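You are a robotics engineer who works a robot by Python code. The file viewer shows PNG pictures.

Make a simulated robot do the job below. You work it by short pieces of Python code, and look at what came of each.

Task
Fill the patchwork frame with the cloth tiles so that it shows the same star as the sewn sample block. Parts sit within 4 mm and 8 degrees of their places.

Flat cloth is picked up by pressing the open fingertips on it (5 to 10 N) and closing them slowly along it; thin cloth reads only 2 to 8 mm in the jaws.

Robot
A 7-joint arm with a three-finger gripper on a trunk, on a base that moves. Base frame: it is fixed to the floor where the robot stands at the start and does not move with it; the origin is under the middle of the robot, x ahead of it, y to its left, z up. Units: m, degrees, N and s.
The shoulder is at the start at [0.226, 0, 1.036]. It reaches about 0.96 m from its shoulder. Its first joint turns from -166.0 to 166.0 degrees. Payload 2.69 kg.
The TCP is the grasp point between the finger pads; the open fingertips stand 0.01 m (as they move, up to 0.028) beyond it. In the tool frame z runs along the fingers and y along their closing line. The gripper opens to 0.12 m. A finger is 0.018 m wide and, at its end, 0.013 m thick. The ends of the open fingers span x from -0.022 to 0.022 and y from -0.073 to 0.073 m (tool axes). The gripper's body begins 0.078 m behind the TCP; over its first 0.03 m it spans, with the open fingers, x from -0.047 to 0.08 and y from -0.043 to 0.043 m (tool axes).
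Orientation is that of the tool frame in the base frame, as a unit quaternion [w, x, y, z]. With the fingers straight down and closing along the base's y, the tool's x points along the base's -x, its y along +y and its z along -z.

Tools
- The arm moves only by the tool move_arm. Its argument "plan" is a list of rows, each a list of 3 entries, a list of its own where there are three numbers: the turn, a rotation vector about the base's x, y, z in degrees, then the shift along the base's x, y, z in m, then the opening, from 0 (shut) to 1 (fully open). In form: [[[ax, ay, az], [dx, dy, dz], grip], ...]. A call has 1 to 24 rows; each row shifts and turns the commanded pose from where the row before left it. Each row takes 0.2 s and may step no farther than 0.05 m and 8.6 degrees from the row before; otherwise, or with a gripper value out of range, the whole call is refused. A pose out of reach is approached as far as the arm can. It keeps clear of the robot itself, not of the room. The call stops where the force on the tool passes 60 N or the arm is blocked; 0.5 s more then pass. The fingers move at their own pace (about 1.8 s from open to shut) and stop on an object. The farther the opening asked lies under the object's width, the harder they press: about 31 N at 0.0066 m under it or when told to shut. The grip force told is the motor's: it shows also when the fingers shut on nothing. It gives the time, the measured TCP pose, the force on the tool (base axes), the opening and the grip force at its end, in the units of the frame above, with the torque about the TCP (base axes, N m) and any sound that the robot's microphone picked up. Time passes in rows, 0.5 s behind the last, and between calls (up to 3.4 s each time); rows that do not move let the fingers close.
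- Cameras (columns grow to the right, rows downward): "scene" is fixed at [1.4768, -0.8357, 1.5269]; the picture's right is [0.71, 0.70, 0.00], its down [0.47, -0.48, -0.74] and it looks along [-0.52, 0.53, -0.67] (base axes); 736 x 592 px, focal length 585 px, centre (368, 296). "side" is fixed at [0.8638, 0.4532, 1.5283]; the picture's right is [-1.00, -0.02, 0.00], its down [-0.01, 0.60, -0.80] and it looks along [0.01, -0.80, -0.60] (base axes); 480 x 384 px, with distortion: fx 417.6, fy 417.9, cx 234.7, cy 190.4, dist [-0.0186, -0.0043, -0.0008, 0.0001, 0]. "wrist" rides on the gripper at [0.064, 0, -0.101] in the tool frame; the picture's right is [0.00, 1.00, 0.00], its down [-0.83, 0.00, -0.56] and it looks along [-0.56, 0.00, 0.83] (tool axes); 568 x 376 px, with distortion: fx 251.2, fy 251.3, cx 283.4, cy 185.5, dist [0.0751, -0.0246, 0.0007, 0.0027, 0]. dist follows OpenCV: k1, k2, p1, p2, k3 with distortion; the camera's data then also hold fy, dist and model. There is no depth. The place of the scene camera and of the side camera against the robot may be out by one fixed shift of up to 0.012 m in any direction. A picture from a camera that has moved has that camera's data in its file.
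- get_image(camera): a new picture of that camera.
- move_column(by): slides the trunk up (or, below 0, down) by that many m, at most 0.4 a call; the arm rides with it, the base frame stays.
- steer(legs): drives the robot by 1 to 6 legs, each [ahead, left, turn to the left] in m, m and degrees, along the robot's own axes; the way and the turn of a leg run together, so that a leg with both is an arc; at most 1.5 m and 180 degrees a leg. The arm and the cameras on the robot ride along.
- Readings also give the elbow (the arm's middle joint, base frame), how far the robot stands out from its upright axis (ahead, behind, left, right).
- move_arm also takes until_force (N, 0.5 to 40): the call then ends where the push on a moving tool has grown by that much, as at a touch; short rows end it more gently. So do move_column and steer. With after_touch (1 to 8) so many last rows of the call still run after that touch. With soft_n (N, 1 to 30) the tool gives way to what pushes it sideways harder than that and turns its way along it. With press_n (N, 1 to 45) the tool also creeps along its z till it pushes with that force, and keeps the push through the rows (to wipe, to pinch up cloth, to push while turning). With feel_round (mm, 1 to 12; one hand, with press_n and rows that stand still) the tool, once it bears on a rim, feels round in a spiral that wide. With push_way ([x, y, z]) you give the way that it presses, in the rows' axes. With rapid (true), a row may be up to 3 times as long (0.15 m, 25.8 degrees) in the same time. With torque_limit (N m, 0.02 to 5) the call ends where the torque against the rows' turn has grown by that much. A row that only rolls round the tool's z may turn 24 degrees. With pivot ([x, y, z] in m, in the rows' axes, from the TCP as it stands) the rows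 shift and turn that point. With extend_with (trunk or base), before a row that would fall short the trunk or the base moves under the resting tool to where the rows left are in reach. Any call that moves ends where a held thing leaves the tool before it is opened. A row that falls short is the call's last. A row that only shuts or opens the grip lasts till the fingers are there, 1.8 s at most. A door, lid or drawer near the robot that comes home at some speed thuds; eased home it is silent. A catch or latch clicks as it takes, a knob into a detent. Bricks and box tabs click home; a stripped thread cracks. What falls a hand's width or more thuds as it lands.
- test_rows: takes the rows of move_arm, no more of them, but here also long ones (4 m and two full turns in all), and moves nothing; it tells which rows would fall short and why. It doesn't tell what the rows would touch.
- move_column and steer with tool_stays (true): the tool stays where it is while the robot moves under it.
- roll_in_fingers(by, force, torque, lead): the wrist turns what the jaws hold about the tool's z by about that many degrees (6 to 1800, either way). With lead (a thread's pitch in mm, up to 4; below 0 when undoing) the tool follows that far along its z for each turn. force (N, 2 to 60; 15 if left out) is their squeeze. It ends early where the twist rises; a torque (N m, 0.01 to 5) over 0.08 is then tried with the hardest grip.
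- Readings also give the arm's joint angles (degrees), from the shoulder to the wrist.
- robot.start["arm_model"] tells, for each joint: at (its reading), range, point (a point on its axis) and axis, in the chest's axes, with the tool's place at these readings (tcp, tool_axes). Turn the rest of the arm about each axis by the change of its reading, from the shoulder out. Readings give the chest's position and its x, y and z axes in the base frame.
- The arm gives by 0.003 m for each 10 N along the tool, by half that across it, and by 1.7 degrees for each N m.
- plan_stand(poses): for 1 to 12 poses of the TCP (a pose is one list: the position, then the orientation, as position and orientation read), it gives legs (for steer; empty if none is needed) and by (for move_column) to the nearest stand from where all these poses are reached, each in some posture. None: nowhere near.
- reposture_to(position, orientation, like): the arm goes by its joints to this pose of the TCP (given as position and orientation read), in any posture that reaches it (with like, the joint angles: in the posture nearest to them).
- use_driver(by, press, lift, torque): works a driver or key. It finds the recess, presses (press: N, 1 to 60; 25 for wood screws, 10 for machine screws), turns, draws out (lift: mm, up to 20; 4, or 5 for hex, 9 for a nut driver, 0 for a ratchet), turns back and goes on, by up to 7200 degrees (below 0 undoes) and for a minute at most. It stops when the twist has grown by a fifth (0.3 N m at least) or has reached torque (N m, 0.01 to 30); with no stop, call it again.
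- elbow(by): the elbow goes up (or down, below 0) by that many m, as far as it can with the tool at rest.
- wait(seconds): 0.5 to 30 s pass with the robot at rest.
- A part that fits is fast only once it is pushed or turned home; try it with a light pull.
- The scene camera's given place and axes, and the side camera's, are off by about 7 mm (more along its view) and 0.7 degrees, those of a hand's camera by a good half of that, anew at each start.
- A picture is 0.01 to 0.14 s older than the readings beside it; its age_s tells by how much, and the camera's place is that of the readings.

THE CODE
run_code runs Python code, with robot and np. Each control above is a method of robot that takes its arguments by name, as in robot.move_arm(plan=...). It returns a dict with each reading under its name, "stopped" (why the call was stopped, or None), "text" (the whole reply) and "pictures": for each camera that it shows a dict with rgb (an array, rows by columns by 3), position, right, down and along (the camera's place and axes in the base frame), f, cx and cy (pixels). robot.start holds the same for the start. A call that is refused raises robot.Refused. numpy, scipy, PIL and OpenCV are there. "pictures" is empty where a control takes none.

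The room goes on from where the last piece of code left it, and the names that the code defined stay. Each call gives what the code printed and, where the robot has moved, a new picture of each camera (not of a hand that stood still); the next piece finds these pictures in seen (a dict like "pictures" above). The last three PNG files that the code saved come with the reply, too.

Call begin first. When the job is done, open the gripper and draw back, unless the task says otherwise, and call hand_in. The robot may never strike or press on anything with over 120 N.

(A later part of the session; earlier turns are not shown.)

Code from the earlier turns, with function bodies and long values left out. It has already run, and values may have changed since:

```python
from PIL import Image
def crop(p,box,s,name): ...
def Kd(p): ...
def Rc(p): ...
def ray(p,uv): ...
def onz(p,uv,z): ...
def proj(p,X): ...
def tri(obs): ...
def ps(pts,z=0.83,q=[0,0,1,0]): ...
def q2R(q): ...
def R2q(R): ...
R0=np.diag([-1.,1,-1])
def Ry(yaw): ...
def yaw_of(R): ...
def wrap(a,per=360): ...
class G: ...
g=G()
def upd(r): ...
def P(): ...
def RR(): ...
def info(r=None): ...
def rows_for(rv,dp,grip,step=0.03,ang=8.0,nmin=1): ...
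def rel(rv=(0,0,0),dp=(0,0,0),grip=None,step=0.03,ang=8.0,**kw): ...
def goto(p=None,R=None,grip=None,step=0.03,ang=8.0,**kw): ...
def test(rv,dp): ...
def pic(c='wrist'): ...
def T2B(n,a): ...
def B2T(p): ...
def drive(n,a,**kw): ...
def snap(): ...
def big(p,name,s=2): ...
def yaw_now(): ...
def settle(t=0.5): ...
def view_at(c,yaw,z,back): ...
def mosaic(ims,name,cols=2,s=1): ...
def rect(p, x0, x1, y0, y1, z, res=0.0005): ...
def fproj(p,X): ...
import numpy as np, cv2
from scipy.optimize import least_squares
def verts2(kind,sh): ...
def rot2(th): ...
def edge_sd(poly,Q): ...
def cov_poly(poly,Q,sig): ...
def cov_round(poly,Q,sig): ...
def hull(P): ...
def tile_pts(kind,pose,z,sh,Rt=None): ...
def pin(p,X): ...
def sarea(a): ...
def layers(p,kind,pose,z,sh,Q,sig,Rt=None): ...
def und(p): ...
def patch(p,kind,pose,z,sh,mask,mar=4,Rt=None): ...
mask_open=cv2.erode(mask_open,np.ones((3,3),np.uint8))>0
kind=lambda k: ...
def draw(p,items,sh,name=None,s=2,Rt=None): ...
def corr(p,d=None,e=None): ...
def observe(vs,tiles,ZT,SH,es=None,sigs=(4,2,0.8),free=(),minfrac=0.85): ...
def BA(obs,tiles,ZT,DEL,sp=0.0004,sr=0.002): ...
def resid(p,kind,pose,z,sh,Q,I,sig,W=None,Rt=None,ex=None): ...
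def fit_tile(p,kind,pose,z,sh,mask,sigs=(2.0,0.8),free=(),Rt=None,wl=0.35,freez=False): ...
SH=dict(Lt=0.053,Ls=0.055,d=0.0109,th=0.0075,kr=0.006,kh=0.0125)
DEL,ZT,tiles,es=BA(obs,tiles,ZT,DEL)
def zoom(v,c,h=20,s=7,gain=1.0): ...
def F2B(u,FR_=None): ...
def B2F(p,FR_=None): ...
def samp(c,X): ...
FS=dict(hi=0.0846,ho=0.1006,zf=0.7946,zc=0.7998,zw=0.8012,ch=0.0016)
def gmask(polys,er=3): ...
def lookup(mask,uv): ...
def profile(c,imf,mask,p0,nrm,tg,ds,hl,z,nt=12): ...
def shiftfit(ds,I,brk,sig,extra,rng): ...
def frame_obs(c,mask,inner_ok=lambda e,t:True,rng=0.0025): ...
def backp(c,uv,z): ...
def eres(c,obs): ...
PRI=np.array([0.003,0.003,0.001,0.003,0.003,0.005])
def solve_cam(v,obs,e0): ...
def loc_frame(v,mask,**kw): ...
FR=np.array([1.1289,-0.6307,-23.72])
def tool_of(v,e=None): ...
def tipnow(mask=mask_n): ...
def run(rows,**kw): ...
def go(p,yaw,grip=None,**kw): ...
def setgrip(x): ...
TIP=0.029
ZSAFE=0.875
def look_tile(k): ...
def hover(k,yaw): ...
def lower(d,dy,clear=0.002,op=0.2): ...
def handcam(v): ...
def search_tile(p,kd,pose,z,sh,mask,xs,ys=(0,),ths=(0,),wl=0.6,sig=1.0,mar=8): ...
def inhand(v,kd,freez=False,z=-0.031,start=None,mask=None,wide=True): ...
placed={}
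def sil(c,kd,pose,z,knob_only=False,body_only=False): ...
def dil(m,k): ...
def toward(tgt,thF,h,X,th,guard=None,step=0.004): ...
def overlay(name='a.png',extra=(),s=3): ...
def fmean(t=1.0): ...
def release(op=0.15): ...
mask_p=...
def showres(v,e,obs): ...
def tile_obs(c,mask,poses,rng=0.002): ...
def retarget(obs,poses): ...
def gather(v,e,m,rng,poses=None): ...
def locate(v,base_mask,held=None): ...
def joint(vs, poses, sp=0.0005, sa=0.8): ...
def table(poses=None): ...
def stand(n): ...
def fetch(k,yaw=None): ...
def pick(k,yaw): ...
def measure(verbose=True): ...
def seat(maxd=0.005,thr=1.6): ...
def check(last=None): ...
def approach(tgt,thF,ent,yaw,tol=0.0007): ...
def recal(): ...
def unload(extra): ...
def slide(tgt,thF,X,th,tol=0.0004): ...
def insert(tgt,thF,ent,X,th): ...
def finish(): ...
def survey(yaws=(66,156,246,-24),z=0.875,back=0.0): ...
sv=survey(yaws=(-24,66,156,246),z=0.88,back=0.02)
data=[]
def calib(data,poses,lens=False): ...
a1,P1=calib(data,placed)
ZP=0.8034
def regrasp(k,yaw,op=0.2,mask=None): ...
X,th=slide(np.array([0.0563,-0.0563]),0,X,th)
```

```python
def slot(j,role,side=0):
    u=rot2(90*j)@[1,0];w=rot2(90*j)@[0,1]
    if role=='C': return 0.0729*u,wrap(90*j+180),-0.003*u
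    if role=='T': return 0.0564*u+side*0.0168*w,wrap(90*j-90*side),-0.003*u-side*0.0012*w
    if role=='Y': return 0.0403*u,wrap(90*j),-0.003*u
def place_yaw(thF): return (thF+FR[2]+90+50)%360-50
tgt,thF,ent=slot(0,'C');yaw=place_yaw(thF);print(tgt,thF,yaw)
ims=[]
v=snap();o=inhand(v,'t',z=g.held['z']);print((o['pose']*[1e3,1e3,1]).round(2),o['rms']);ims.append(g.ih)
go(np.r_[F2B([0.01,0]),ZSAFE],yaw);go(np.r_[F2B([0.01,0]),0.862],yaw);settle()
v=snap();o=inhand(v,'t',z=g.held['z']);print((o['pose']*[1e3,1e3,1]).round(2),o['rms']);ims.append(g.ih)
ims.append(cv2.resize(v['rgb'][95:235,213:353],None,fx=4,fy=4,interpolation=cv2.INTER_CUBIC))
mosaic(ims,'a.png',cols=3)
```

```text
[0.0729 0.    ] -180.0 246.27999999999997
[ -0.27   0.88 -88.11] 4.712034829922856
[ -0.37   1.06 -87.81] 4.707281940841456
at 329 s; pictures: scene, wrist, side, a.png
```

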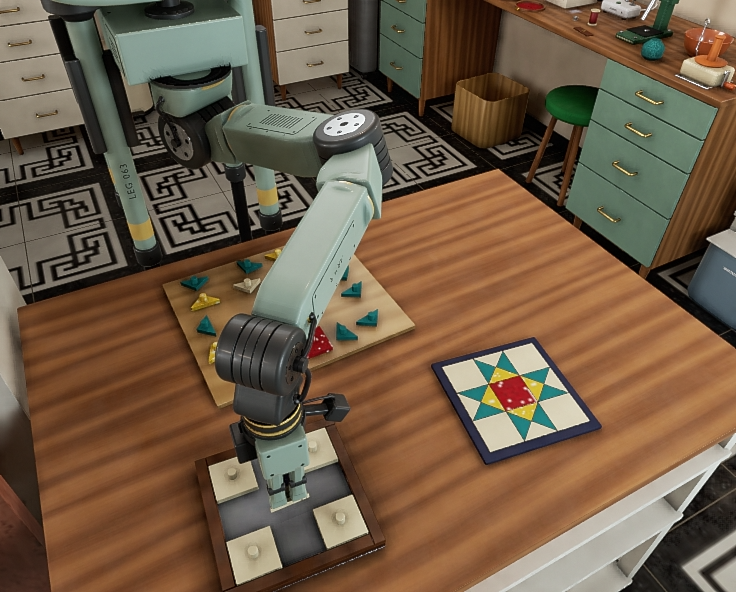

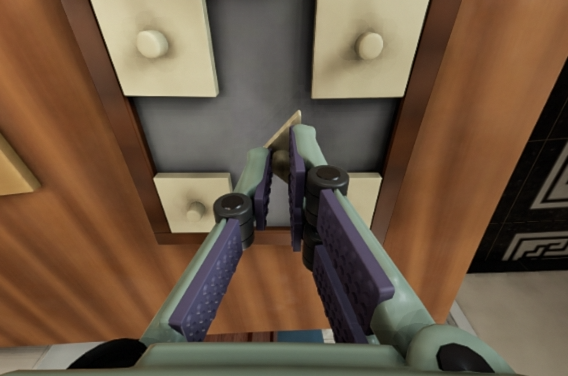

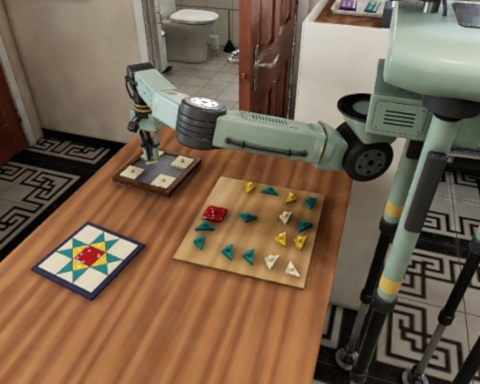

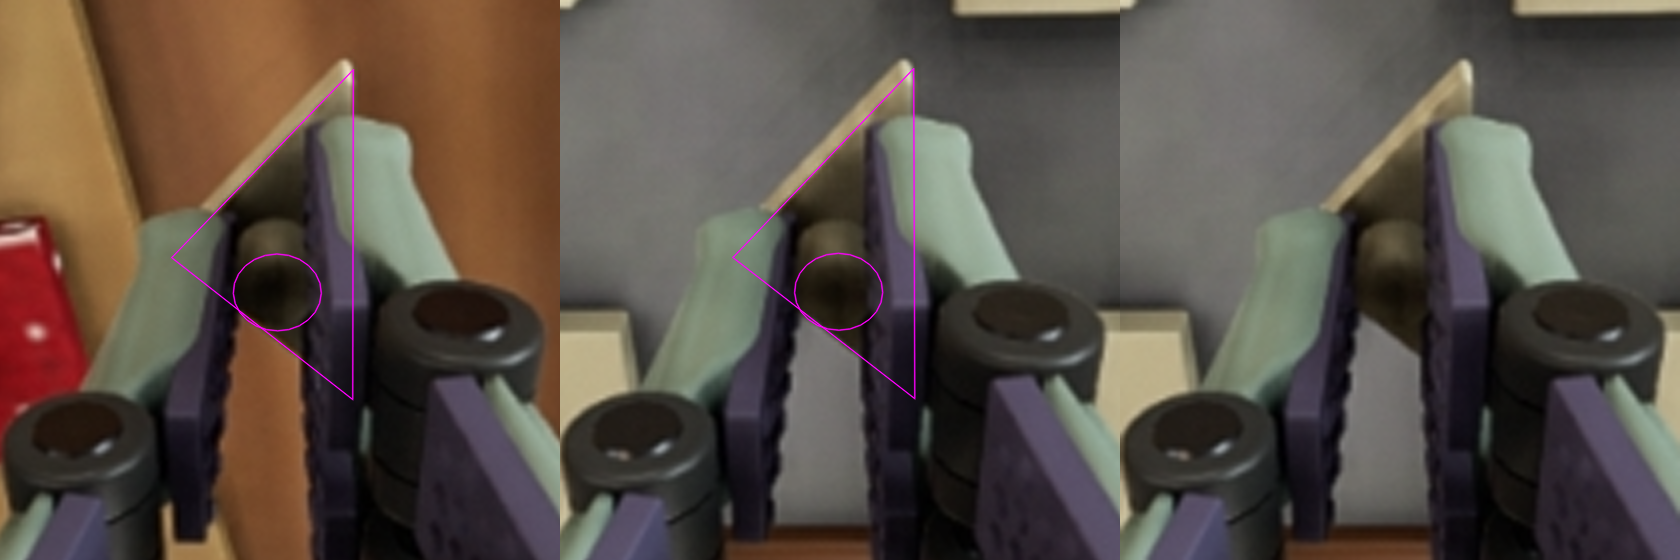

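```python
g.held['pose']=o['pose']
def recal():
    h=g.held;dz=g.m['X'][2]-ZP;z=h['z']-dz
    st=h['pose']+[0.52*dz,0,0]
    h['z']=z;h['pose']=st
    p,R=tool_of(g.m['v'],g.m['e']);X=p+R@R0@np.r_[h['pose'][:2],z];th=yaw_of(R)+h['pose'][2]
    g.m.update(X=X,th=th)
    print(' recal dz %.1f'%(dz*1e3),'->',(B2F(X)*1e3).round(1),'th %.1f'%wrap(th-FR[2]))
    return X,th
X,th=approach(tgt,thF,ent,yaw);X,th=insert(tgt,thF,ent,X,th)
im1=overlay(None,extra=[('t',np.r_[X[:2],th],X[2])],s=2)
if abs(X[2]-ZP)<0.0015: finish()
mosaic([im1,overlay(None,s=2)],'a.png')
```

```text
at [69.   0.3] th -179.8 h 26.5 e [-0.3  0.4  0.5] n 67 r 0.08 dh [-0. -0.  0.] F [-0.4, 0.5, 0.2]
 at [71.6  0.3] th 179.7 h 12.9 e [ 0.   1.  -0.2] n 63 r 0.09 dh [ 0. -0. -0.] F [-0.2, -0.7, -0.1]
 at [69.4  0.1] th -179.8 h 13.0 e [-0.1 -0.3  0.3] n 63 r 0.08 dh [ 0. -0. -0.] F [-0.2, -0.1, -0.8]
 seated after 3.0 mm [0.9 0.3 2.1]
 at [69.8 -0.4] th -179.8 h 0.3 e [-0.8  1.4 -0.6] n 60 r 0.08 dh [ 0.2 -0.2 -0.2] F [0.4, -0.5, 1.6]
 recal dz 0.3 -> [69.8 -0.5] th -179.8
 at [72.7 -0.4] th 179.7 h 0.1 e [-0.2  0.5  0.4] n 60 r 0.08 dh [ 0.2 -0.2 -0.2] F [-0.2, -0.8, 0.1]
 at [73.   0.5] th -179.8 h 0.2 e [-0.3 -0.1  0. ] n 60 r 0.06 dh [ 0.3 -0.2 -0.2] F [-0.3, 0.1, -0.2]
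 at [73.1  0.5] th 179.7 h 1.1 e [-0.2  1.  -0.2] n 60 r 0.08 dh [ 0.2 -0.2 -0.2] F [-0.5, -0.6, 0.6]
 seated after 1.5 mm [1.2 1.6 2.4]
 at [72.6 -0.4] th 179.7 h 0.0 e [ 0.3  0.2 -0.1] n 59 r 0.08 dh [ 0.3 -0.1 -0. ] F [0.8, 0.8, 1.8]
 check n 86 r 0.08 changed {}
S3(56.2,56.2,0.5) S2(-56.4,-56.1,0.2) S1(-56.2,56.9,0.1) S4(56.7,-55.8,0.3) C4(72.7,-0.2,-0.5)
at 361 s; pictures: scene, wrist, side, a.png
```

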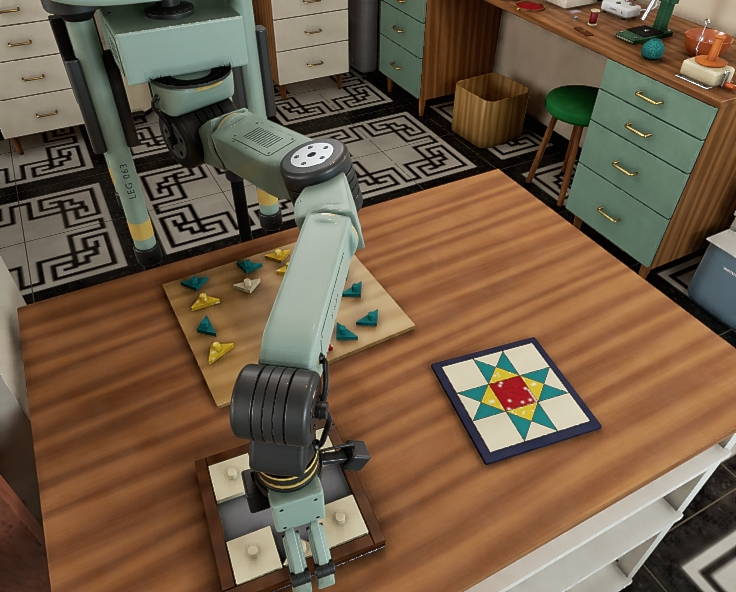

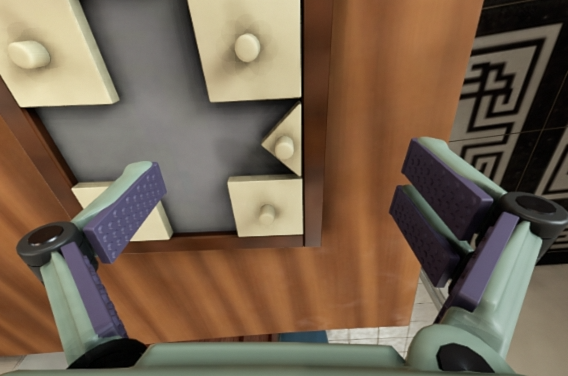

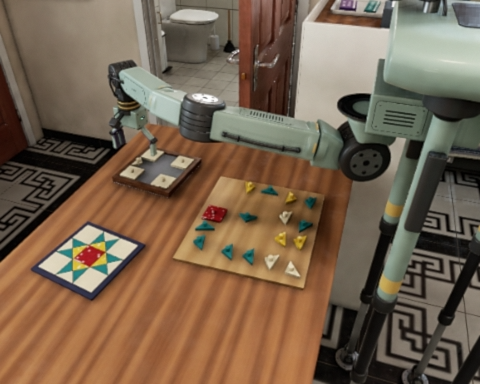

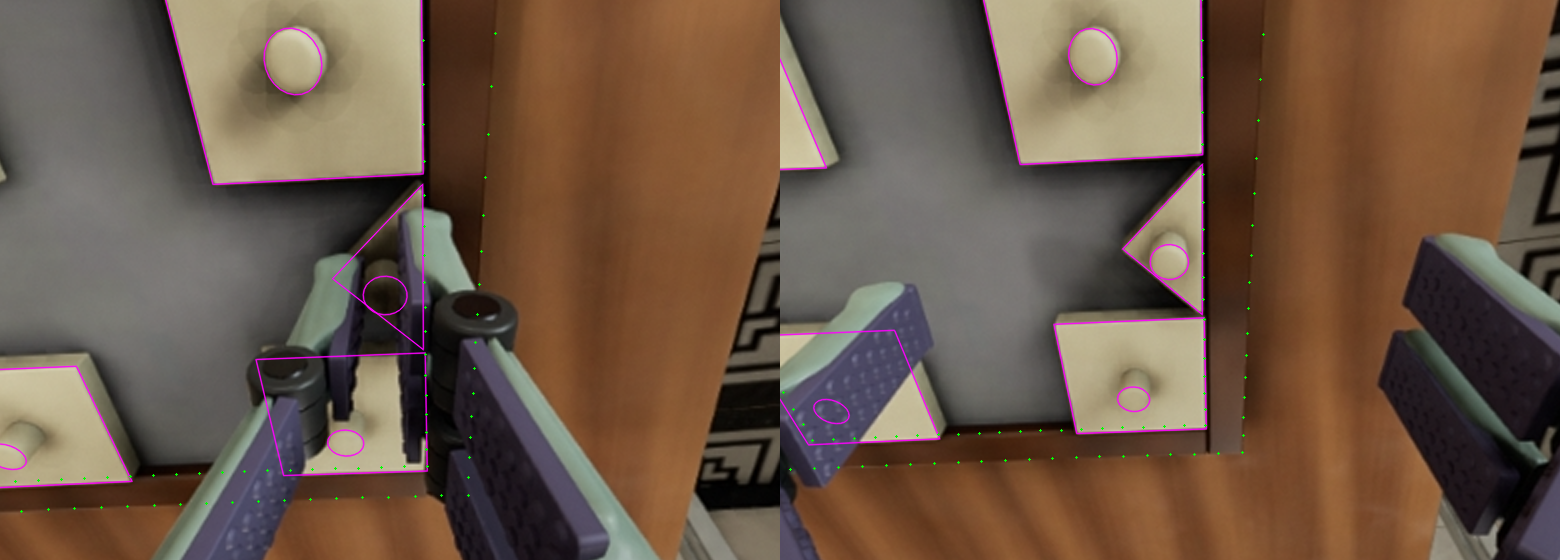

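```python
def approach(tgt,thF,ent,yaw,tol=0.0007):
    h=g.held
    yaw=yaw+wrap(thF+FR[2]-h['pose'][2]-yaw,90 if h['kd']=='s' else 360)
    xy=F2B(tgt+ent)-rot2(yaw)@h['pose'][:2]
    go(np.r_[xy,ZSAFE],yaw);go(np.r_[xy,ZP-h['z']+0.027],yaw)
    X,th=measure();dh=g.m['dh']
    if np.abs(dh[:2]).max()<0.8 and abs(dh[2])<2: h['pose']=h['pose']+0.5*dh/[1e3,1e3,1]
    else: raise RuntimeError('in-hand pose changed')
    for it in range(3):
        if np.abs(B2F(X)-tgt-ent).max()<0.0012: break
        toward(tgt+ent,thF,0.025,X,th);X,th=measure()
    r=toward(tgt+ent,thF,0.0125,X,th,guard=4)
    if r.get('stopped'): raise RuntimeError('touched above the tiles')
    for it in range(5):
        X,th=measure()
        if np.abs(B2F(X)-tgt-ent).max()<tol and abs(wrap(th-FR[2]-thF,90))<0.8: break
        toward(tgt+ent,thF,0.0125,X,th)
    return X,th
def put(tgt,thF,ent,yaw=None):
    yaw=place_yaw(thF) if yaw is None else yaw
    X,th=approach(tgt,thF,ent,yaw);X,th=insert(tgt,thF,ent,X,th)
    im1=overlay(None,extra=[(g.held['kd'],np.r_[X[:2],th],X[2])],s=2)
    if abs(X[2]-ZP)<0.0013 and np.abs(B2F(X)-tgt).max()<0.0013: finish()
    else: print('NOT RELEASED')
    im2=overlay(None,s=2)
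    M=np.hstack([cv2.resize(g.post,(360,360),interpolation=cv2.INTER_AREA),im1[100:460,180:580],im2[80:440,180:580]])
    return M
def do(k,j,role,side=0,off=(0,0),name='a.png'):
    tgt,thF,ent=slot(j,role,side);tgt=tgt+np.array(off)*1e-3
    fetch(k);M=put(tgt,thF,ent);Image.fromarray(M).save(name)
do('C3',3,'C',off=(0.15,0))
```

```text
C3 fit-map [ 0.3 -2.6  0.1] rms 4.2 frac 1.02 move [-2.6 -0.5] -0.2
 pre-grasp [  1.3   0.9 -91.1] dz 0.0 rms 5.7 F [-0.3, -0.2, 0.2]
 pre-grasp [ -0.8  -0.3 -89.7] dz -0.2 rms 5.5 F [1.0, 0.7, 0.3]
 pre-grasp [  0.7   0.3 -90.5] dz 0.0 rms 5.8 F [-0.5, 0.6, 0.6]
 pre-grasp [ -0.4   0.9 -90.3] dz 0.1 rms 5.6 F [0.3, 0.1, 0.7]
 held [ -1.28   0.68 -87.46] z -30.9 rms 3.7 w 0.0107 17.9
 at [ -0.5 -67.2] th 90.2 h 28.7 e [0.1 0.8 1.3] n 69 r 0.10 dh [ 0.1 -0.1  0.2] F [0.7, 0.8, -0.2]
 at [ -0.4 -69.4] th 90.2 h 25.0 e [-0.1  1.5  0.7] n 66 r 0.10 dh [ 0.1 -0.1  0. ] F [0.5, 0.8, -1.1]
 at [  1.2 -70.7] th 90.2 h 12.8 e [0.1 0.8 0.4] n 67 r 0.09 dh [ 0.1 -0.2 -0.2] F [0.0, 0.3, 0.5]
 at [  0.7 -69.4] th 89.7 h 11.7 e [-0.1  1.  -0.4] n 66 r 0.10 dh [ 0.1 -0.2 -0.2] F [0.3, 0.3, -0.1]
 seated after 3.5 mm [1.  0.5 1.8]
 at [ -0.2 -69.8] th 89.7 h 0.8 e [-0.2  1.1 -0.7] n 65 r 0.09 dh [ 0.5 -0.7 -1.2] F [-0.7, -0.2, 2.2]
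 recal dz 0.8 -> [ -0.6 -69.8] th 89.7
 at [  0.5 -72.5] th 90.2 h 1.0 e [0.1 2.1 0.5] n 66 r 0.07 dh [ 0.3 -0.6 -1.2] F [-1.2, -0.4, -0.5]
 at [ -0.8 -73. ] th 90.2 h 1.1 e [0.6 0.5 0.3] n 66 r 0.08 dh [ 0.3 -0.6 -0.9] F [0.4, -0.5, -0.5]
 at [  0.3 -73.2] th 89.8 h 1.1 e [-1.4  1.7  0.5] n 66 r 0.10 dh [ 0.4 -0.7 -1.1] F [-0.5, -0.2, 0.2]
 seated after 1.5 mm [-1.3  1.   1.8]
 at [  1.  -73.2] th 89.8 h 0.0 e [-0.5  1.2  0.8] n 66 r 0.09 dh [ 0.4 -0.8 -1.4] F [-0.3, 2.0, 2.5]
 check n 88 r 0.13 changed {'C4': 0.5}
S3(56.3,56.1,0.5) S2(-56.5,-56.4,0.3) S1(-56.3,56.8,-0.0) S4(56.9,-56.1,0.4) C4(72.4,-0.5,-0.5) C3(1.3,-73.2,-0.4)
at 423 s; pictures: scene, wrist, side, a.png
```

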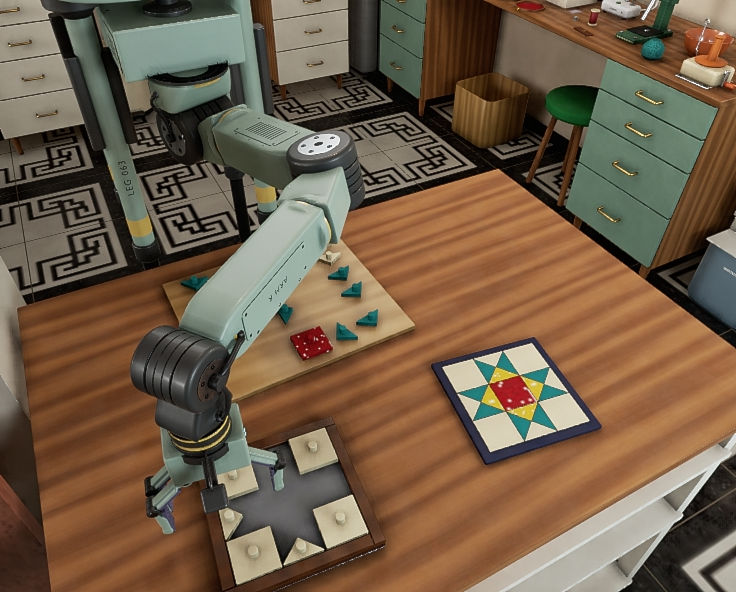

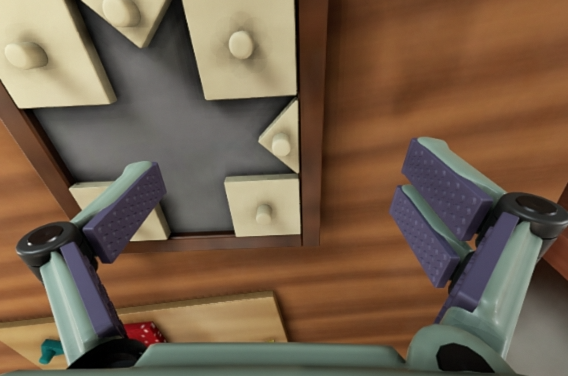

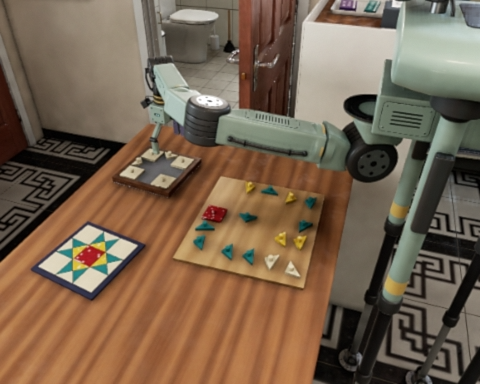

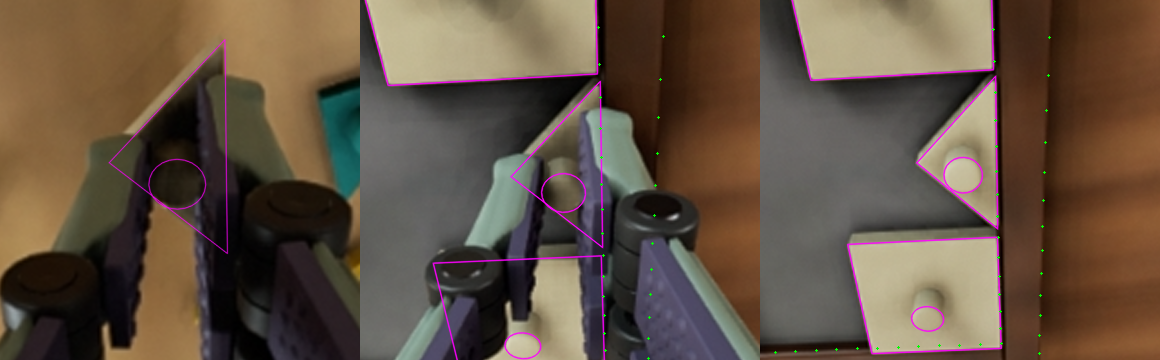

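```python
def toward(tgt,thF,h,X,th,guard=None,step=0.004):
    per=90 if g.held['kd']=='s' else 360
    dy=wrap(thF+FR[2]-th,per);d=F2B(tgt)-X[:2];L=np.linalg.norm(d)
    if abs(dy)<0.4: dy=0
    d=d*(1-min(0.4,0.0004/max(L,1e-6)))
    dp=np.r_[d,0 if h is None else ZP+h-X[2]]
    kw={} if guard is None else dict(until_force=guard)
    r=rel((0,0,dy),dp,step=step,**kw);yaw_now();return r
def slide(tgt,thF,X,th,tol=0.0005):
    good=lambda t:np.abs(B2F(X)-tgt).max()<t and abs(wrap(th-FR[2]-thF,90))<0.8
    if good(tol): return X,th
    unload(0.0006)
    for it in range(3):
        toward(tgt,thF,None,X,th,step=0.001);X,th=measure()
        if good(tol*1.4): break
        if np.linalg.norm(g.r['force'][:2])>2.5: print('side force');break
    seat();X,th=measure()
    for it in range(3):
        if good(tol): break
        F=fmean(0.6)
        if np.linalg.norm(F[:2])>3: print('side force');break
        if F[2]>2: rel(dp=(0,0,(F[2]-1.0)*0.0003))
        toward(tgt,thF,None,X,th,step=0.001);X,th=measure()
    if X[2]-ZP>0.0004 and fmean(0.6)[2]<0.8: seat();X,th=measure()
    return X,th
do('C2',1,'C',off=(0,0))
```

```text
C2 fit-map [-0.4 -0.2 -0. ] rms 3.9 frac 1.01 move [-1.4  0.1] -0.3
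 pre-grasp [ -0.2   1.  -91.7] dz -0.6 rms 5.6 F [-0.2, -0.9, 0.3]
 held [ -1.28   1.31 -88.33] z -31.6 rms 4.6 w 0.01 18.8
 at [-0.4 69.8] th -89.9 h 29.0 e [ 0.6  0.2 -0.6] n 73 r 0.08 dh [ 0.5 -0.3  0.6] F [-0.1, -0.4, 0.7]
 at [-0.1 69.9] th -89.6 h 11.8 e [ 0.2  0.9 -0.1] n 71 r 0.07 dh [ 0.3 -0.2  0.1] F [0.5, -0.2, -0.1]
 seated after 3.5 mm [ 0.  -0.6  3.8]
 at [-0.7 70.8] th -90.1 h 1.6 e [-0.2  0.8 -0.5] n 69 r 0.07 dh [-0.2 -0.7 -1.2] F [-1.0, -0.2, 4.2]
 recal dz 1.6 -> [ 0.1 70.7] th -90.1
 at [ 0.9 73. ] th -90.1 h 0.2 e [ 1.3  1.4 -1.3] n 70 r 0.06 dh [-0.3 -0.7 -1.2] F [0.2, 0.3, -0.5]
 at [ 0.  73.2] th -90.1 h 0.1 e [ 0.5  0.4 -0.9] n 73 r 0.07 dh [-0.3 -0.8 -1.5] F [0.3, 0.2, 0.0]
 seated after 0.5 mm [1.2 0.6 2.1]
 at [-0.4 72.4] th -90.1 h 0.0 e [0.7 0.2 0.1] n 72 r 0.06 dh [-0.3 -0.8 -1.4] F [0.6, -0.1, 3.4]
 check n 95 r 0.10 changed {'S4': 0.5, 'C3': 0.7}
S3(56.2,56.2,0.4) S2(-56.5,-56.1,0.5) S1(-56.4,56.8,-0.0) S4(56.7,-55.7,0.4) C4(72.3,-0.4,-0.5) C3(1.0,-72.5,-0.4) C2(-0.6,72.4,-0.3)
at 474 s; pictures: scene, wrist, side, a.png
```

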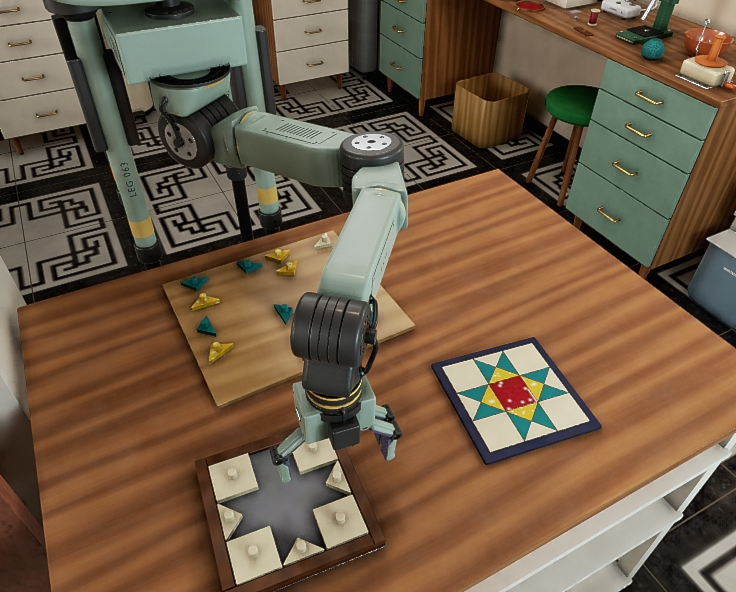

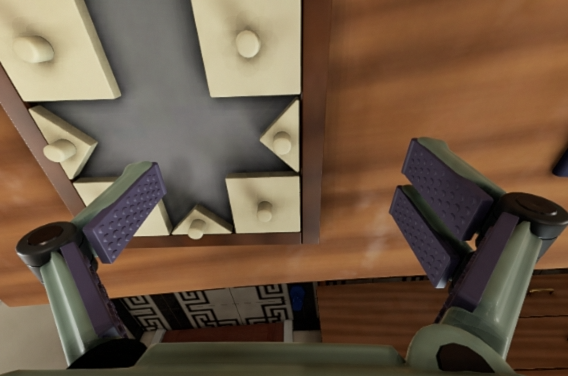

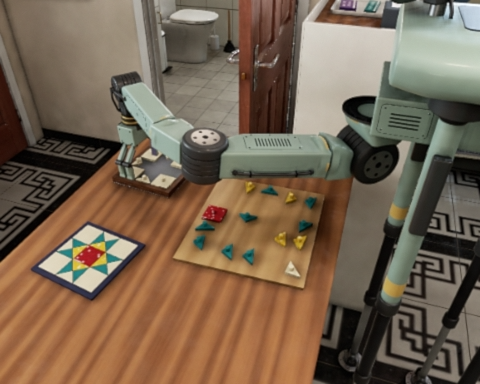

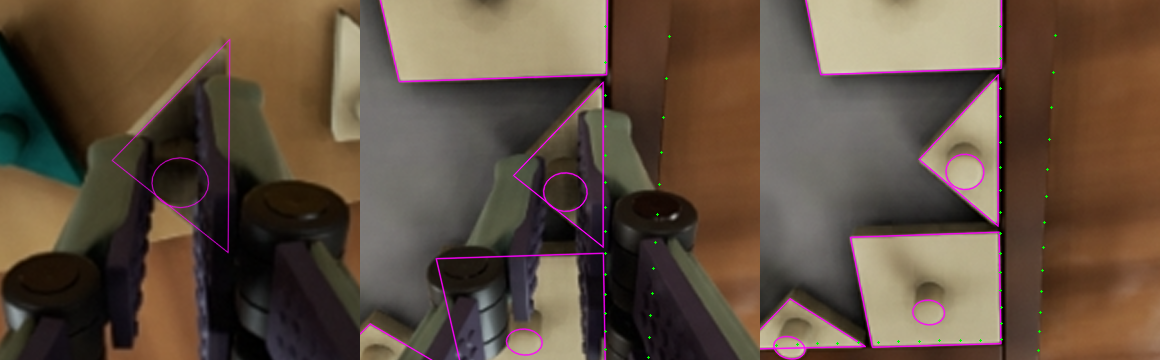

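```python
assert g.held is None
do('C1',2,'C',off=(0,0.3))
```

```text
C1 fit-map [-1.   1.2  0.1] rms 3.8 frac 1.02 move [-1.6 -0.5] -0.2
 pre-grasp [  2.    0.9 -90.2] dz 0.2 rms 6.2 F [-0.1, -0.1, 0.2]
 pre-grasp [ -0.6   1.3 -89.9] dz 0.1 rms 6.5 F [0.3, 0.7, 0.3]
 held [ -0.67   0.59 -87.94] z -30.9 rms 4.2 w 0.0103 18.3
 at [-69.8   1. ] th 0.0 h 27.8 e [-0.4  0.9  0.7] n 79 r 0.14 dh [0.  0.2 0.4] F [0.9, 0.7, -0.3]
 at [-69.5   1.1] th 0.2 h 12.1 e [-0.4 -0.2 -0.3] n 72 r 0.13 dh [ 0.2 -0.2 -0.3] F [0.1, -0.2, -0.1]
 at [-69.4   1.1] th 0.2 h 13.1 e [ 0.   1.2 -0.3] n 76 r 0.12 dh [ 0.2 -0.2 -0.2] F [-0.5, 0.4, -0.2]
 at [-69.9   0.1] th 0.2 h 12.2 e [-1.2  1.7  0.1] n 73 r 0.13 dh [ 0.2 -0.2 -0.3] F [-0.9, 0.5, 0.6]
 seated after 3.0 mm [0.5 0.9 2.7]
 at [-69.9   0.2] th 0.2 h 1.3 e [ 0.2 -0.1 -0.7] n 74 r 0.15 dh [ 0.  -0.3 -1.3] F [0.0, 0.4, 2.6]
 recal dz 1.3 -> [-69.9   0.8] th 0.2
 at [-72.8  -0.3] th 0.2 h 0.4 e [0.4 1.3 0.9] n 74 r 0.13 dh [ 0.1 -0.4 -1.5] F [-0.1, -0.7, -0.8]
 seated after 1.0 mm [ 0.  -0.6  1.9]
 at [-72.8  -0.2] th 0.2 h 0.0 e [0.4 1.3 0.9] n 74 r 0.13 dh [-0.1 -0.4 -1.7] F [0.4, -0.3, 1.1]
 at [-72.6   0.7] th 0.2 h -0.1 e [0.4 1.8 0.3] n 76 r 0.12 dh [ 0.1 -0.3 -1.4] F [-0.8, 0.2, 0.8]
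 check n 100 r 0.12 changed {}
S3(56.1,56.2,0.3) S2(-56.7,-56.2,0.4) S1(-56.6,56.9,-0.0) S4(56.7,-55.8,0.5) C4(72.3,-0.4,-0.3) C3(0.9,-72.6,-0.4) C2(-0.5,72.2,-0.4) C1(-72.6,0.6,-0.2)
at 527 s; pictures: scene, wrist, side, a.png
```

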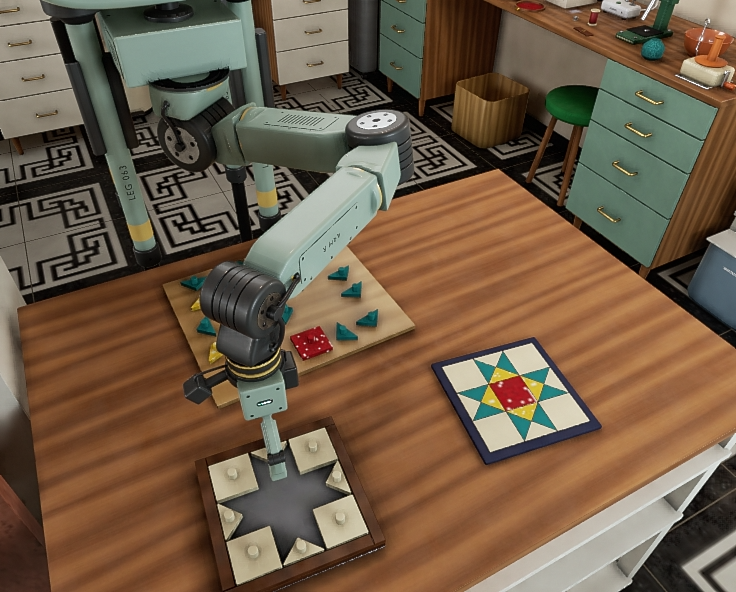

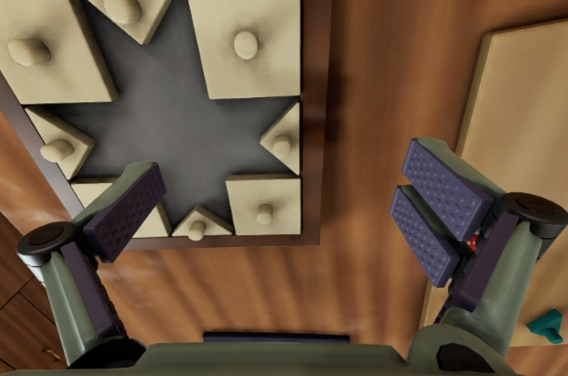

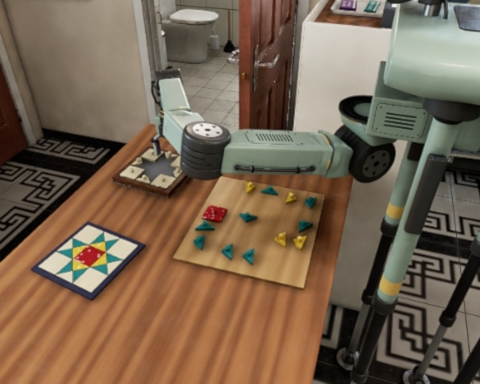

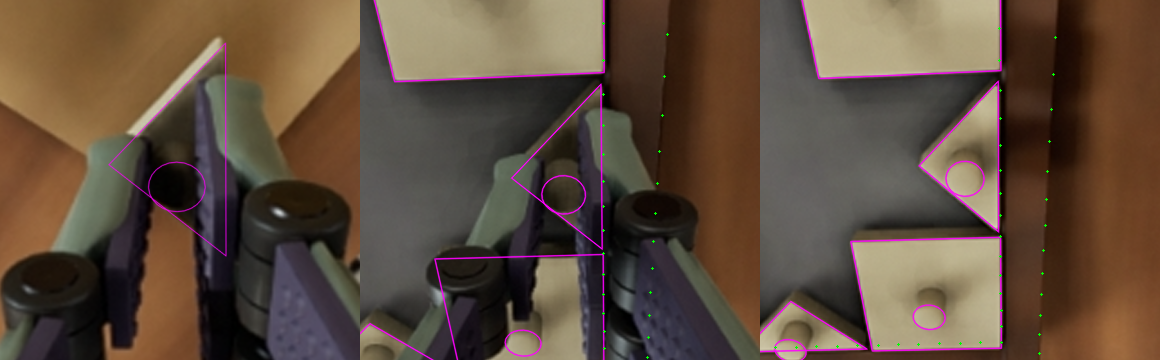

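```python
def polyB(kd,pose): return verts2(kd,SH)@rot2(pose[2]).T+pose[:2]
def pt_poly(p,A):
    a=A;b=np.roll(A,-1,0);e=b-a;t=np.clip(np.sum((p-a)*e,1)/np.sum(e*e,1),0,1)
    d=np.linalg.norm(a+t[:,None]*e-p,axis=1).min()
    return -d if edge_sd(A,p[None]).min()>0 else d
def gap(A,B):
    sep=max((-edge_sd(A,B).max(0)).max(),(-edge_sd(B,A).max(0)).max())
    if sep<=0: return sep
    return min(min(pt_poly(p,B) for p in A),min(pt_poly(p,A) for p in B))
def gaps(kd,xyF,thF,skip=None,lim=0.005):
    A=polyB(kd,np.r_[F2B(xyF),thF+FR[2]]);out={k:gap(A,polyB(kind(k),t)) for k,t in placed.items() if k!=skip and np.linalg.norm(t[:2]-A.mean(0))<0.09}
    out['rim']=FS['hi']-np.abs(B2F(A)).max()
    return {k:x for k,x in out.items() if x<lim}
def fmt(d): return {k:round(float(x*1e3),1) for k,x in d.items()}
def finger_gaps(xy,yaw,w,skip=None):
    out={}
    F1=np.array([[-9,-w*500],[9,-w*500],[9,-w*500-13],[-9,-w*500-13]])*1e-3;F2=np.array([[-22,w*500],[22,w*500],[22,w*500+13],[-22,w*500+13]])*1e-3
    for k,t in placed.items():
        if k==skip: continue
        q=(t[:2]-xy)@rot2(yaw);d=min(pt_poly(q,F1),pt_poly(q,F2))-SH['kr']
        if d<0.006: out[k]=d
    return out
def teal_slot(j,s):
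    u=rot2(90*j)@[1,0];w=rot2(90*j)@[0,1];thF=wrap(90*j-90*s)
    sq=[k for k in placed if kind(k)=='s' and np.linalg.norm(B2F(placed[k])-0.056*(u+s*w))<0.01][0]
    for lat in np.arange(0.0185,0.014,-0.0001):
        if gaps('t',0.055*u+s*lat*w,thF).get(sq,1)>=0.0006: break
    for xa in np.arange(0.0567,0.053,-0.0001):
        gp=gaps('t',xa*u+s*lat*w,thF);gp.pop(sq,None)
        if min(gp.values())>=0.0007: break
    return xa*u+s*lat*w,thF,-0.003*u-s*0.0013*w
def pick(k,yaw,bias=0):
    kd=kind(k);d,dy=hover(k,yaw-bias);dy-=bias
    if np.linalg.norm(d)>0.006 or abs(dy)>8: raise RuntimeError('tile not where expected')
    rel((0,0,dy),np.r_[d,0]);setgrip(0.2);yaw_now()
    r=rel(dp=(0,0,ZT+TIP+0.0022-g.est[2]),step=0.004,until_force=6)
    if r.get('stopped'): raise RuntimeError('touched on the way down')
    st=[0,0,-90+bias]
    for it in range(4):
        settle();dz=ZT+TIP+0.0022-g.est[2]
        v=snap();o=inhand(v,kd,mask=mask_p,z=-0.0312+dz,start=st)
        print(' pre',(o['pose']*[1e3,1e3,1]).round(1),'dz %.1f'%(dz*1e3),'rms %.1f'%o['rms'],end=';')
        ex=o['pose'][:2]-[0,0.0004];ey=wrap(o['pose'][2]+90-bias)
        if abs(ex[0])<0.0007 and abs(ex[1])<0.0009 and abs(ey)<1.5 and abs(dz)<0.0007: break
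        if np.linalg.norm(ex)>0.006 or abs(ey)>8: raise RuntimeError('odd fit')
        if it<3: rel((0,0,ey if abs(ey)>1 else 0),np.r_[rot2(yaw_now())@ex*0.7,dz])
    g.pre=g.ih;g.vpre=v
    zh=ZT-g.est[2]-0.0006
    setgrip(0.13);setgrip(0.05);settle()
    rel(dp=(0,0,0.012),step=0.004);rel(dp=(0,0,ZSAFE-g.est[2]));settle()
    v=snap();o=inhand(v,kd,z=zh,start=st)
    print('\n held',(o['pose']*[1e3,1e3,1]).round(2),'z %.1f'%(zh*1e3),'rms %.1f'%o['rms'],'w',g.r['width'],g.r['finger_force'])
    if not 0.007<g.r['width']<0.0135: raise RuntimeError('no grip')
    g.held=dict(k=k,kd=kd,pose=o['pose'],z=o['z']);g.vheld=v;g.post=g.ih
def fetch(k,yaw=None,bias=0):
    n,a=B2T(tiles[k])
    if yaw is None: yaw=(tiles[k][2]+90+60)%360-60
    stand(-0.22 if np.hypot(n-0.006,a-0.39)>0.34 else min(-0.3,n-0.226-0.42))
    pick(k,yaw,bias)
    stand(-0.22)
def release(op=0.15):
    h=g.held;p,R=tool_of(g.m['v'],g.m['e']);tip=(p+R@[0,0,0.025])[:2];yaw=yaw_of(R);f=rot2(yaw)@[1,0]
    sc_=[(min(list(finger_gaps(tip+s*f,yaw,0.12*op).values())+[0.0025])-0.05*abs(s),s) for s in np.arange(-0.002,0.0021,0.00025)]
    s=max(sc_)[1];print(' fingers to knobs',fmt(finger_gaps(tip,yaw,0.12*op)),'sidestep %.1f'%(s*1e3))
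    setgrip(op);settle(0.5)
    if abs(s)>0.0004: rel(dp=np.r_[s*f,0])
    rel(dp=(0,0,0.014),step=0.002);rel(dp=(0,0,0.010))
    placed[h['k']]=np.r_[g.m['X'][:2],g.m['th']];g.held=None
def teal(k,j,s,name='a.png'):
    tgt,thF,ent=teal_slot(j,s)
    print('target',(tgt*1e3).round(1),thF,'gaps',fmt(gaps('t',tgt,thF)),'entry',fmt(gaps('t',tgt+ent,thF)))
    fetch(k,bias=5*s);h=g.held;yaw=thF+FR[2]-h['pose'][2]
    fg=finger_gaps(F2B(tgt)-rot2(yaw)@h['pose'][:2],yaw,0.018);print(' finger gaps',fmt(fg))
    if min(list(fg.values())+[1])<0.0003: raise RuntimeError('fingers too near a knob')
    M=put(tgt,thF,ent);Image.fromarray(M).save(name)
for j in range(4):
    for s in (1,-1):
        tgt,thF,ent=teal_slot(j,s);print(j,s,(tgt*1e3).round(1),thF,fmt(gaps('t',tgt,thF)),fmt(gaps('t',tgt+ent,thF)))
teal('T5',0,1)
```

```text
0 1 [56.7 17. ] -90.0 {'S3': 0.6, 'C4': 1.2, 'rim': 1.0} {'S3': 1.9, 'C4': 2.4, 'rim': 4.0}
0 -1 [ 56.  -16.5] 90.0 {'S4': 0.7, 'C4': 0.7, 'rim': 1.7} {'S4': 2.0, 'C4': 1.9, 'rim': 4.7}
1 1 [-17.5  56.7] 0.0 {'S1': 0.7, 'C2': 0.8, 'rim': 1.0} {'S1': 2.0, 'C2': 2.0, 'rim': 4.0}
1 -1 [16.9 56.7] -180.0 {'S3': 0.7, 'C2': 1.0, 'rim': 1.0} {'S3': 2.0, 'C2': 2.2, 'rim': 4.0}
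2 1 [-56.7 -16.9] 90.0 {'S2': 0.7, 'C1': 1.5, 'rim': 1.0} {'S2': 2.0, 'C1': 2.7, 'rim': 4.0}
2 -1 [-56.7  17.9] -90.0 {'S1': 0.6, 'C1': 1.3, 'rim': 1.0} {'S1': 1.9, 'C1': 2.5, 'rim': 4.0}
3 1 [ 17.4 -56.7] -180.0 {'S4': 0.6, 'C3': 0.7, 'rim': 1.0} {'S4': 1.9, 'C3': 1.9, 'rim': 4.0}
3 -1 [-17.4 -56.7] 0.0 {'S2': 0.7, 'C3': 1.9, 'rim': 1.0} {'S2': 2.0, 'C3': 3.2, 'rim': 4.0}
target [56.7 17. ] -90.0 gaps {'S3': 0.6, 'C4': 1.2, 'rim': 1.0} entry {'S3': 1.9, 'C4': 2.4, 'rim': 4.0}
T5 fit-map [2.6 1.4 0.2] rms 4.0 frac 1.01 move [1.8 1.6] 4.7
 pre [ -2.3   1.9 -85.8] dz 0.4 rms 4.8; pre [ -0.1   1.3 -84.5] dz 0.1 rms 4.6;
 held [  0.6    0.94 -86.45] z -31.7 rms 3.9 w 0.01 17.9
 finger gaps {'C4': 2.2}
 at [53.  16.1] th -89.9 h 26.8 e [-0.8  0.7 -0.7] n 64 r 0.13 dh [-0.6  0.1 -0.6] F [-1.0, 0.5, 0.2]
 at [54.7 15.1] th -90.2 h 12.7 e [-0.3  0.8 -0.3] n 63 r 0.13 dh [-0.   0.  -0.4] F [0.0, -0.4, 0.1]
 at [53.8 15.5] th -90.2 h 12.6 e [-1.1  1.5 -0. ] n 62 r 0.13 dh [-0.1  0.  -0.9] F [-0.7, 1.0, -1.1]
 seated after 4.0 mm [ 0.5 -0.5  2.7]
 at [53.7 15.6] th -90.2 h -0.3 e [-0.3  2.2 -0.6] n 62 r 0.15 dh [ 0.4 -0.1 -0.1] F [-0.3, -0.1, 2.7]
 recal dz -0.3 -> [53.6 15.6] th -90.2
 at [56.  16.6] th -90.2 h 0.9 e [-0.2  1.   0. ] n 61 r 0.15 dh [-0.  -0.7 -2.4] F [0.3, -0.9, 0.1]
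 at [56.  16.6] th -90.2 h 0.9 e [-0.2  1.   0. ] n 61 r 0.15 dh [ 0.  -0.6 -2.2] F [0.4, -0.8, 0.1]
 at [56.9 16.4] th -90.2 h 0.1 e [-0.3  1.9 -0.1] n 60 r 0.15 dh [-0.2 -0.4 -1.8] F [0.3, 1.0, -0.1]
 seated after 0.5 mm [-0.2 -0.6  2.6]
 at [57.2 17.2] th -90.2 h 0.0 e [-0.8  1.7  0.1] n 60 r 0.16 dh [ 0.1 -0.7 -1.5] F [-0.2, -0.4, 2.1]
 at [57.2 17.2] th -90.2 h 0.1 e [-0.8  1.6  0.1] n 60 r 0.15 dh [ 0.1 -0.7 -1.6] F [-0.8, 0.8, 0.8]
 fingers to knobs {'C4': 1.3} sidestep -1.2
 check n 84 r 0.17 changed {'S3': 0.6, 'C2': 0.7, 'T5': 1.4}
S3(56.0,56.8,-0.0) S2(-56.7,-56.2,0.4) S1(-56.6,56.9,-0.0) S4(56.4,-55.8,0.3) C4(72.2,-0.6,-0.4) C3(0.8,-72.5,-0.4) C2(-0.3,71.6,0.2) C1(-72.6,0.6,-0.2) T5(56.6,18.5,-0.7)
at 577 s; pictures: scene, wrist, side, a.png
```

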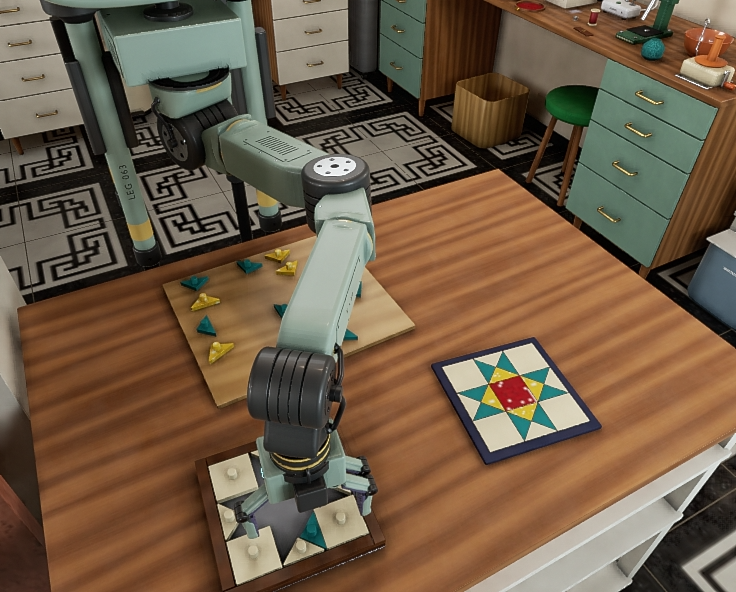

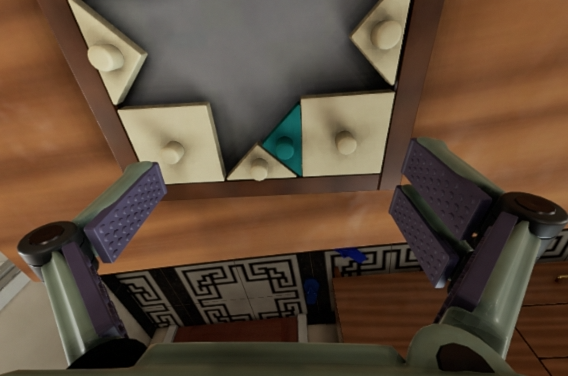

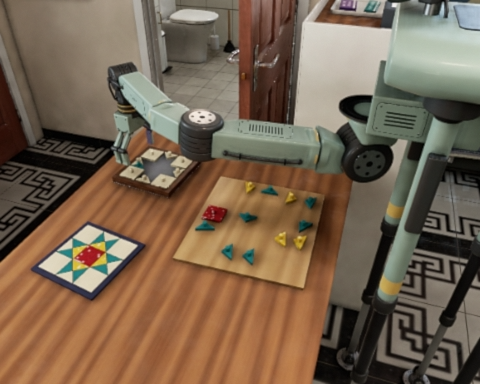

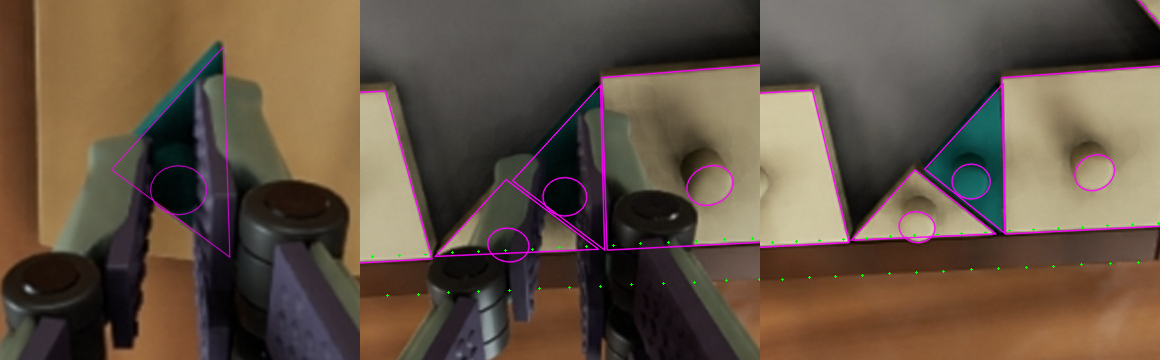

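```python
v=g.m['v'];c=corr(v,None,g.m['e'])
def rectF(c,x0,x1,y0,y1,z=None,res=0.0001,gamma=0.7,ov=True):
    z=ZP if z is None else z
    xs=np.arange(x1,x0,-res);ys=np.arange(y1,y0,-res);X,Y=np.meshgrid(xs,ys,indexing='ij')
    W=np.c_[F2B(np.stack([X,Y],-1).reshape(-1,2)),np.full(X.size,z)]
    uv=fproj(c,W).reshape(len(xs),len(ys),2).astype(np.float32)
    im=cv2.remap(c['rgb'],uv[...,0],uv[...,1],cv2.INTER_CUBIC)
    im=(255*(im/255.)**gamma).astype(np.uint8)
    if ov:
        for k,t in placed.items():
            A=B2F(polyB(kind(k),t));U=np.c_[(y1-A[:,1])/res,(x1-A[:,0])/res]
            cv2.polylines(im,[np.round(U*16).astype(np.int32)],True,(255,0,255),1,cv2.LINE_AA,4)
    return im
mosaic([rectF(c,0.02,0.095,-0.035,0.04,ov=False),rectF(c,0.02,0.095,-0.035,0.04)],'a.png')
showres(v,g.m['e'],[o for o in (retarget(g.m['obs'],placed) or g.m['obs']) if o['t']!='t' or o['k'] in('T5','S3','C4','C2')])
```

```text
o 0 [0.1, -0.1, -0.1, 0.0, 0.0, 0.1, 0.3, 0.1, -0.1, -0.1]
   o 1 [0.3, 0.2, 0.1, -0.1]
   o 3 [0.1, -0.0, 0.0, 0.2, 0.2]
   t C20 [0.4, 0.4, -0.4]
   t C21 [0.3]
   t C22 [0.3]
   t C40 [0.1, 0.1, 0.0]
   t C41 [0.0, 0.2]
   t C42 [0.0, 0.0]
   t S30 [-0.1, -0.1, -0.1, -0.0, -0.1]
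   t S31 [-0.3, -0.4, -0.3, -0.1, -0.1]
   t S32 [-0.3, -0.3, -0.2, -0.1, -0.1]
   t S33 [-0.1, -0.1, -0.1, -0.1, -0.2]
   t T50 [0.7]
   t T51 [0.1, 0.1, 0.2, 0.1]
   t T52 [0.1, 0.1, 0.0]
at 577 s; pictures: a.png
```

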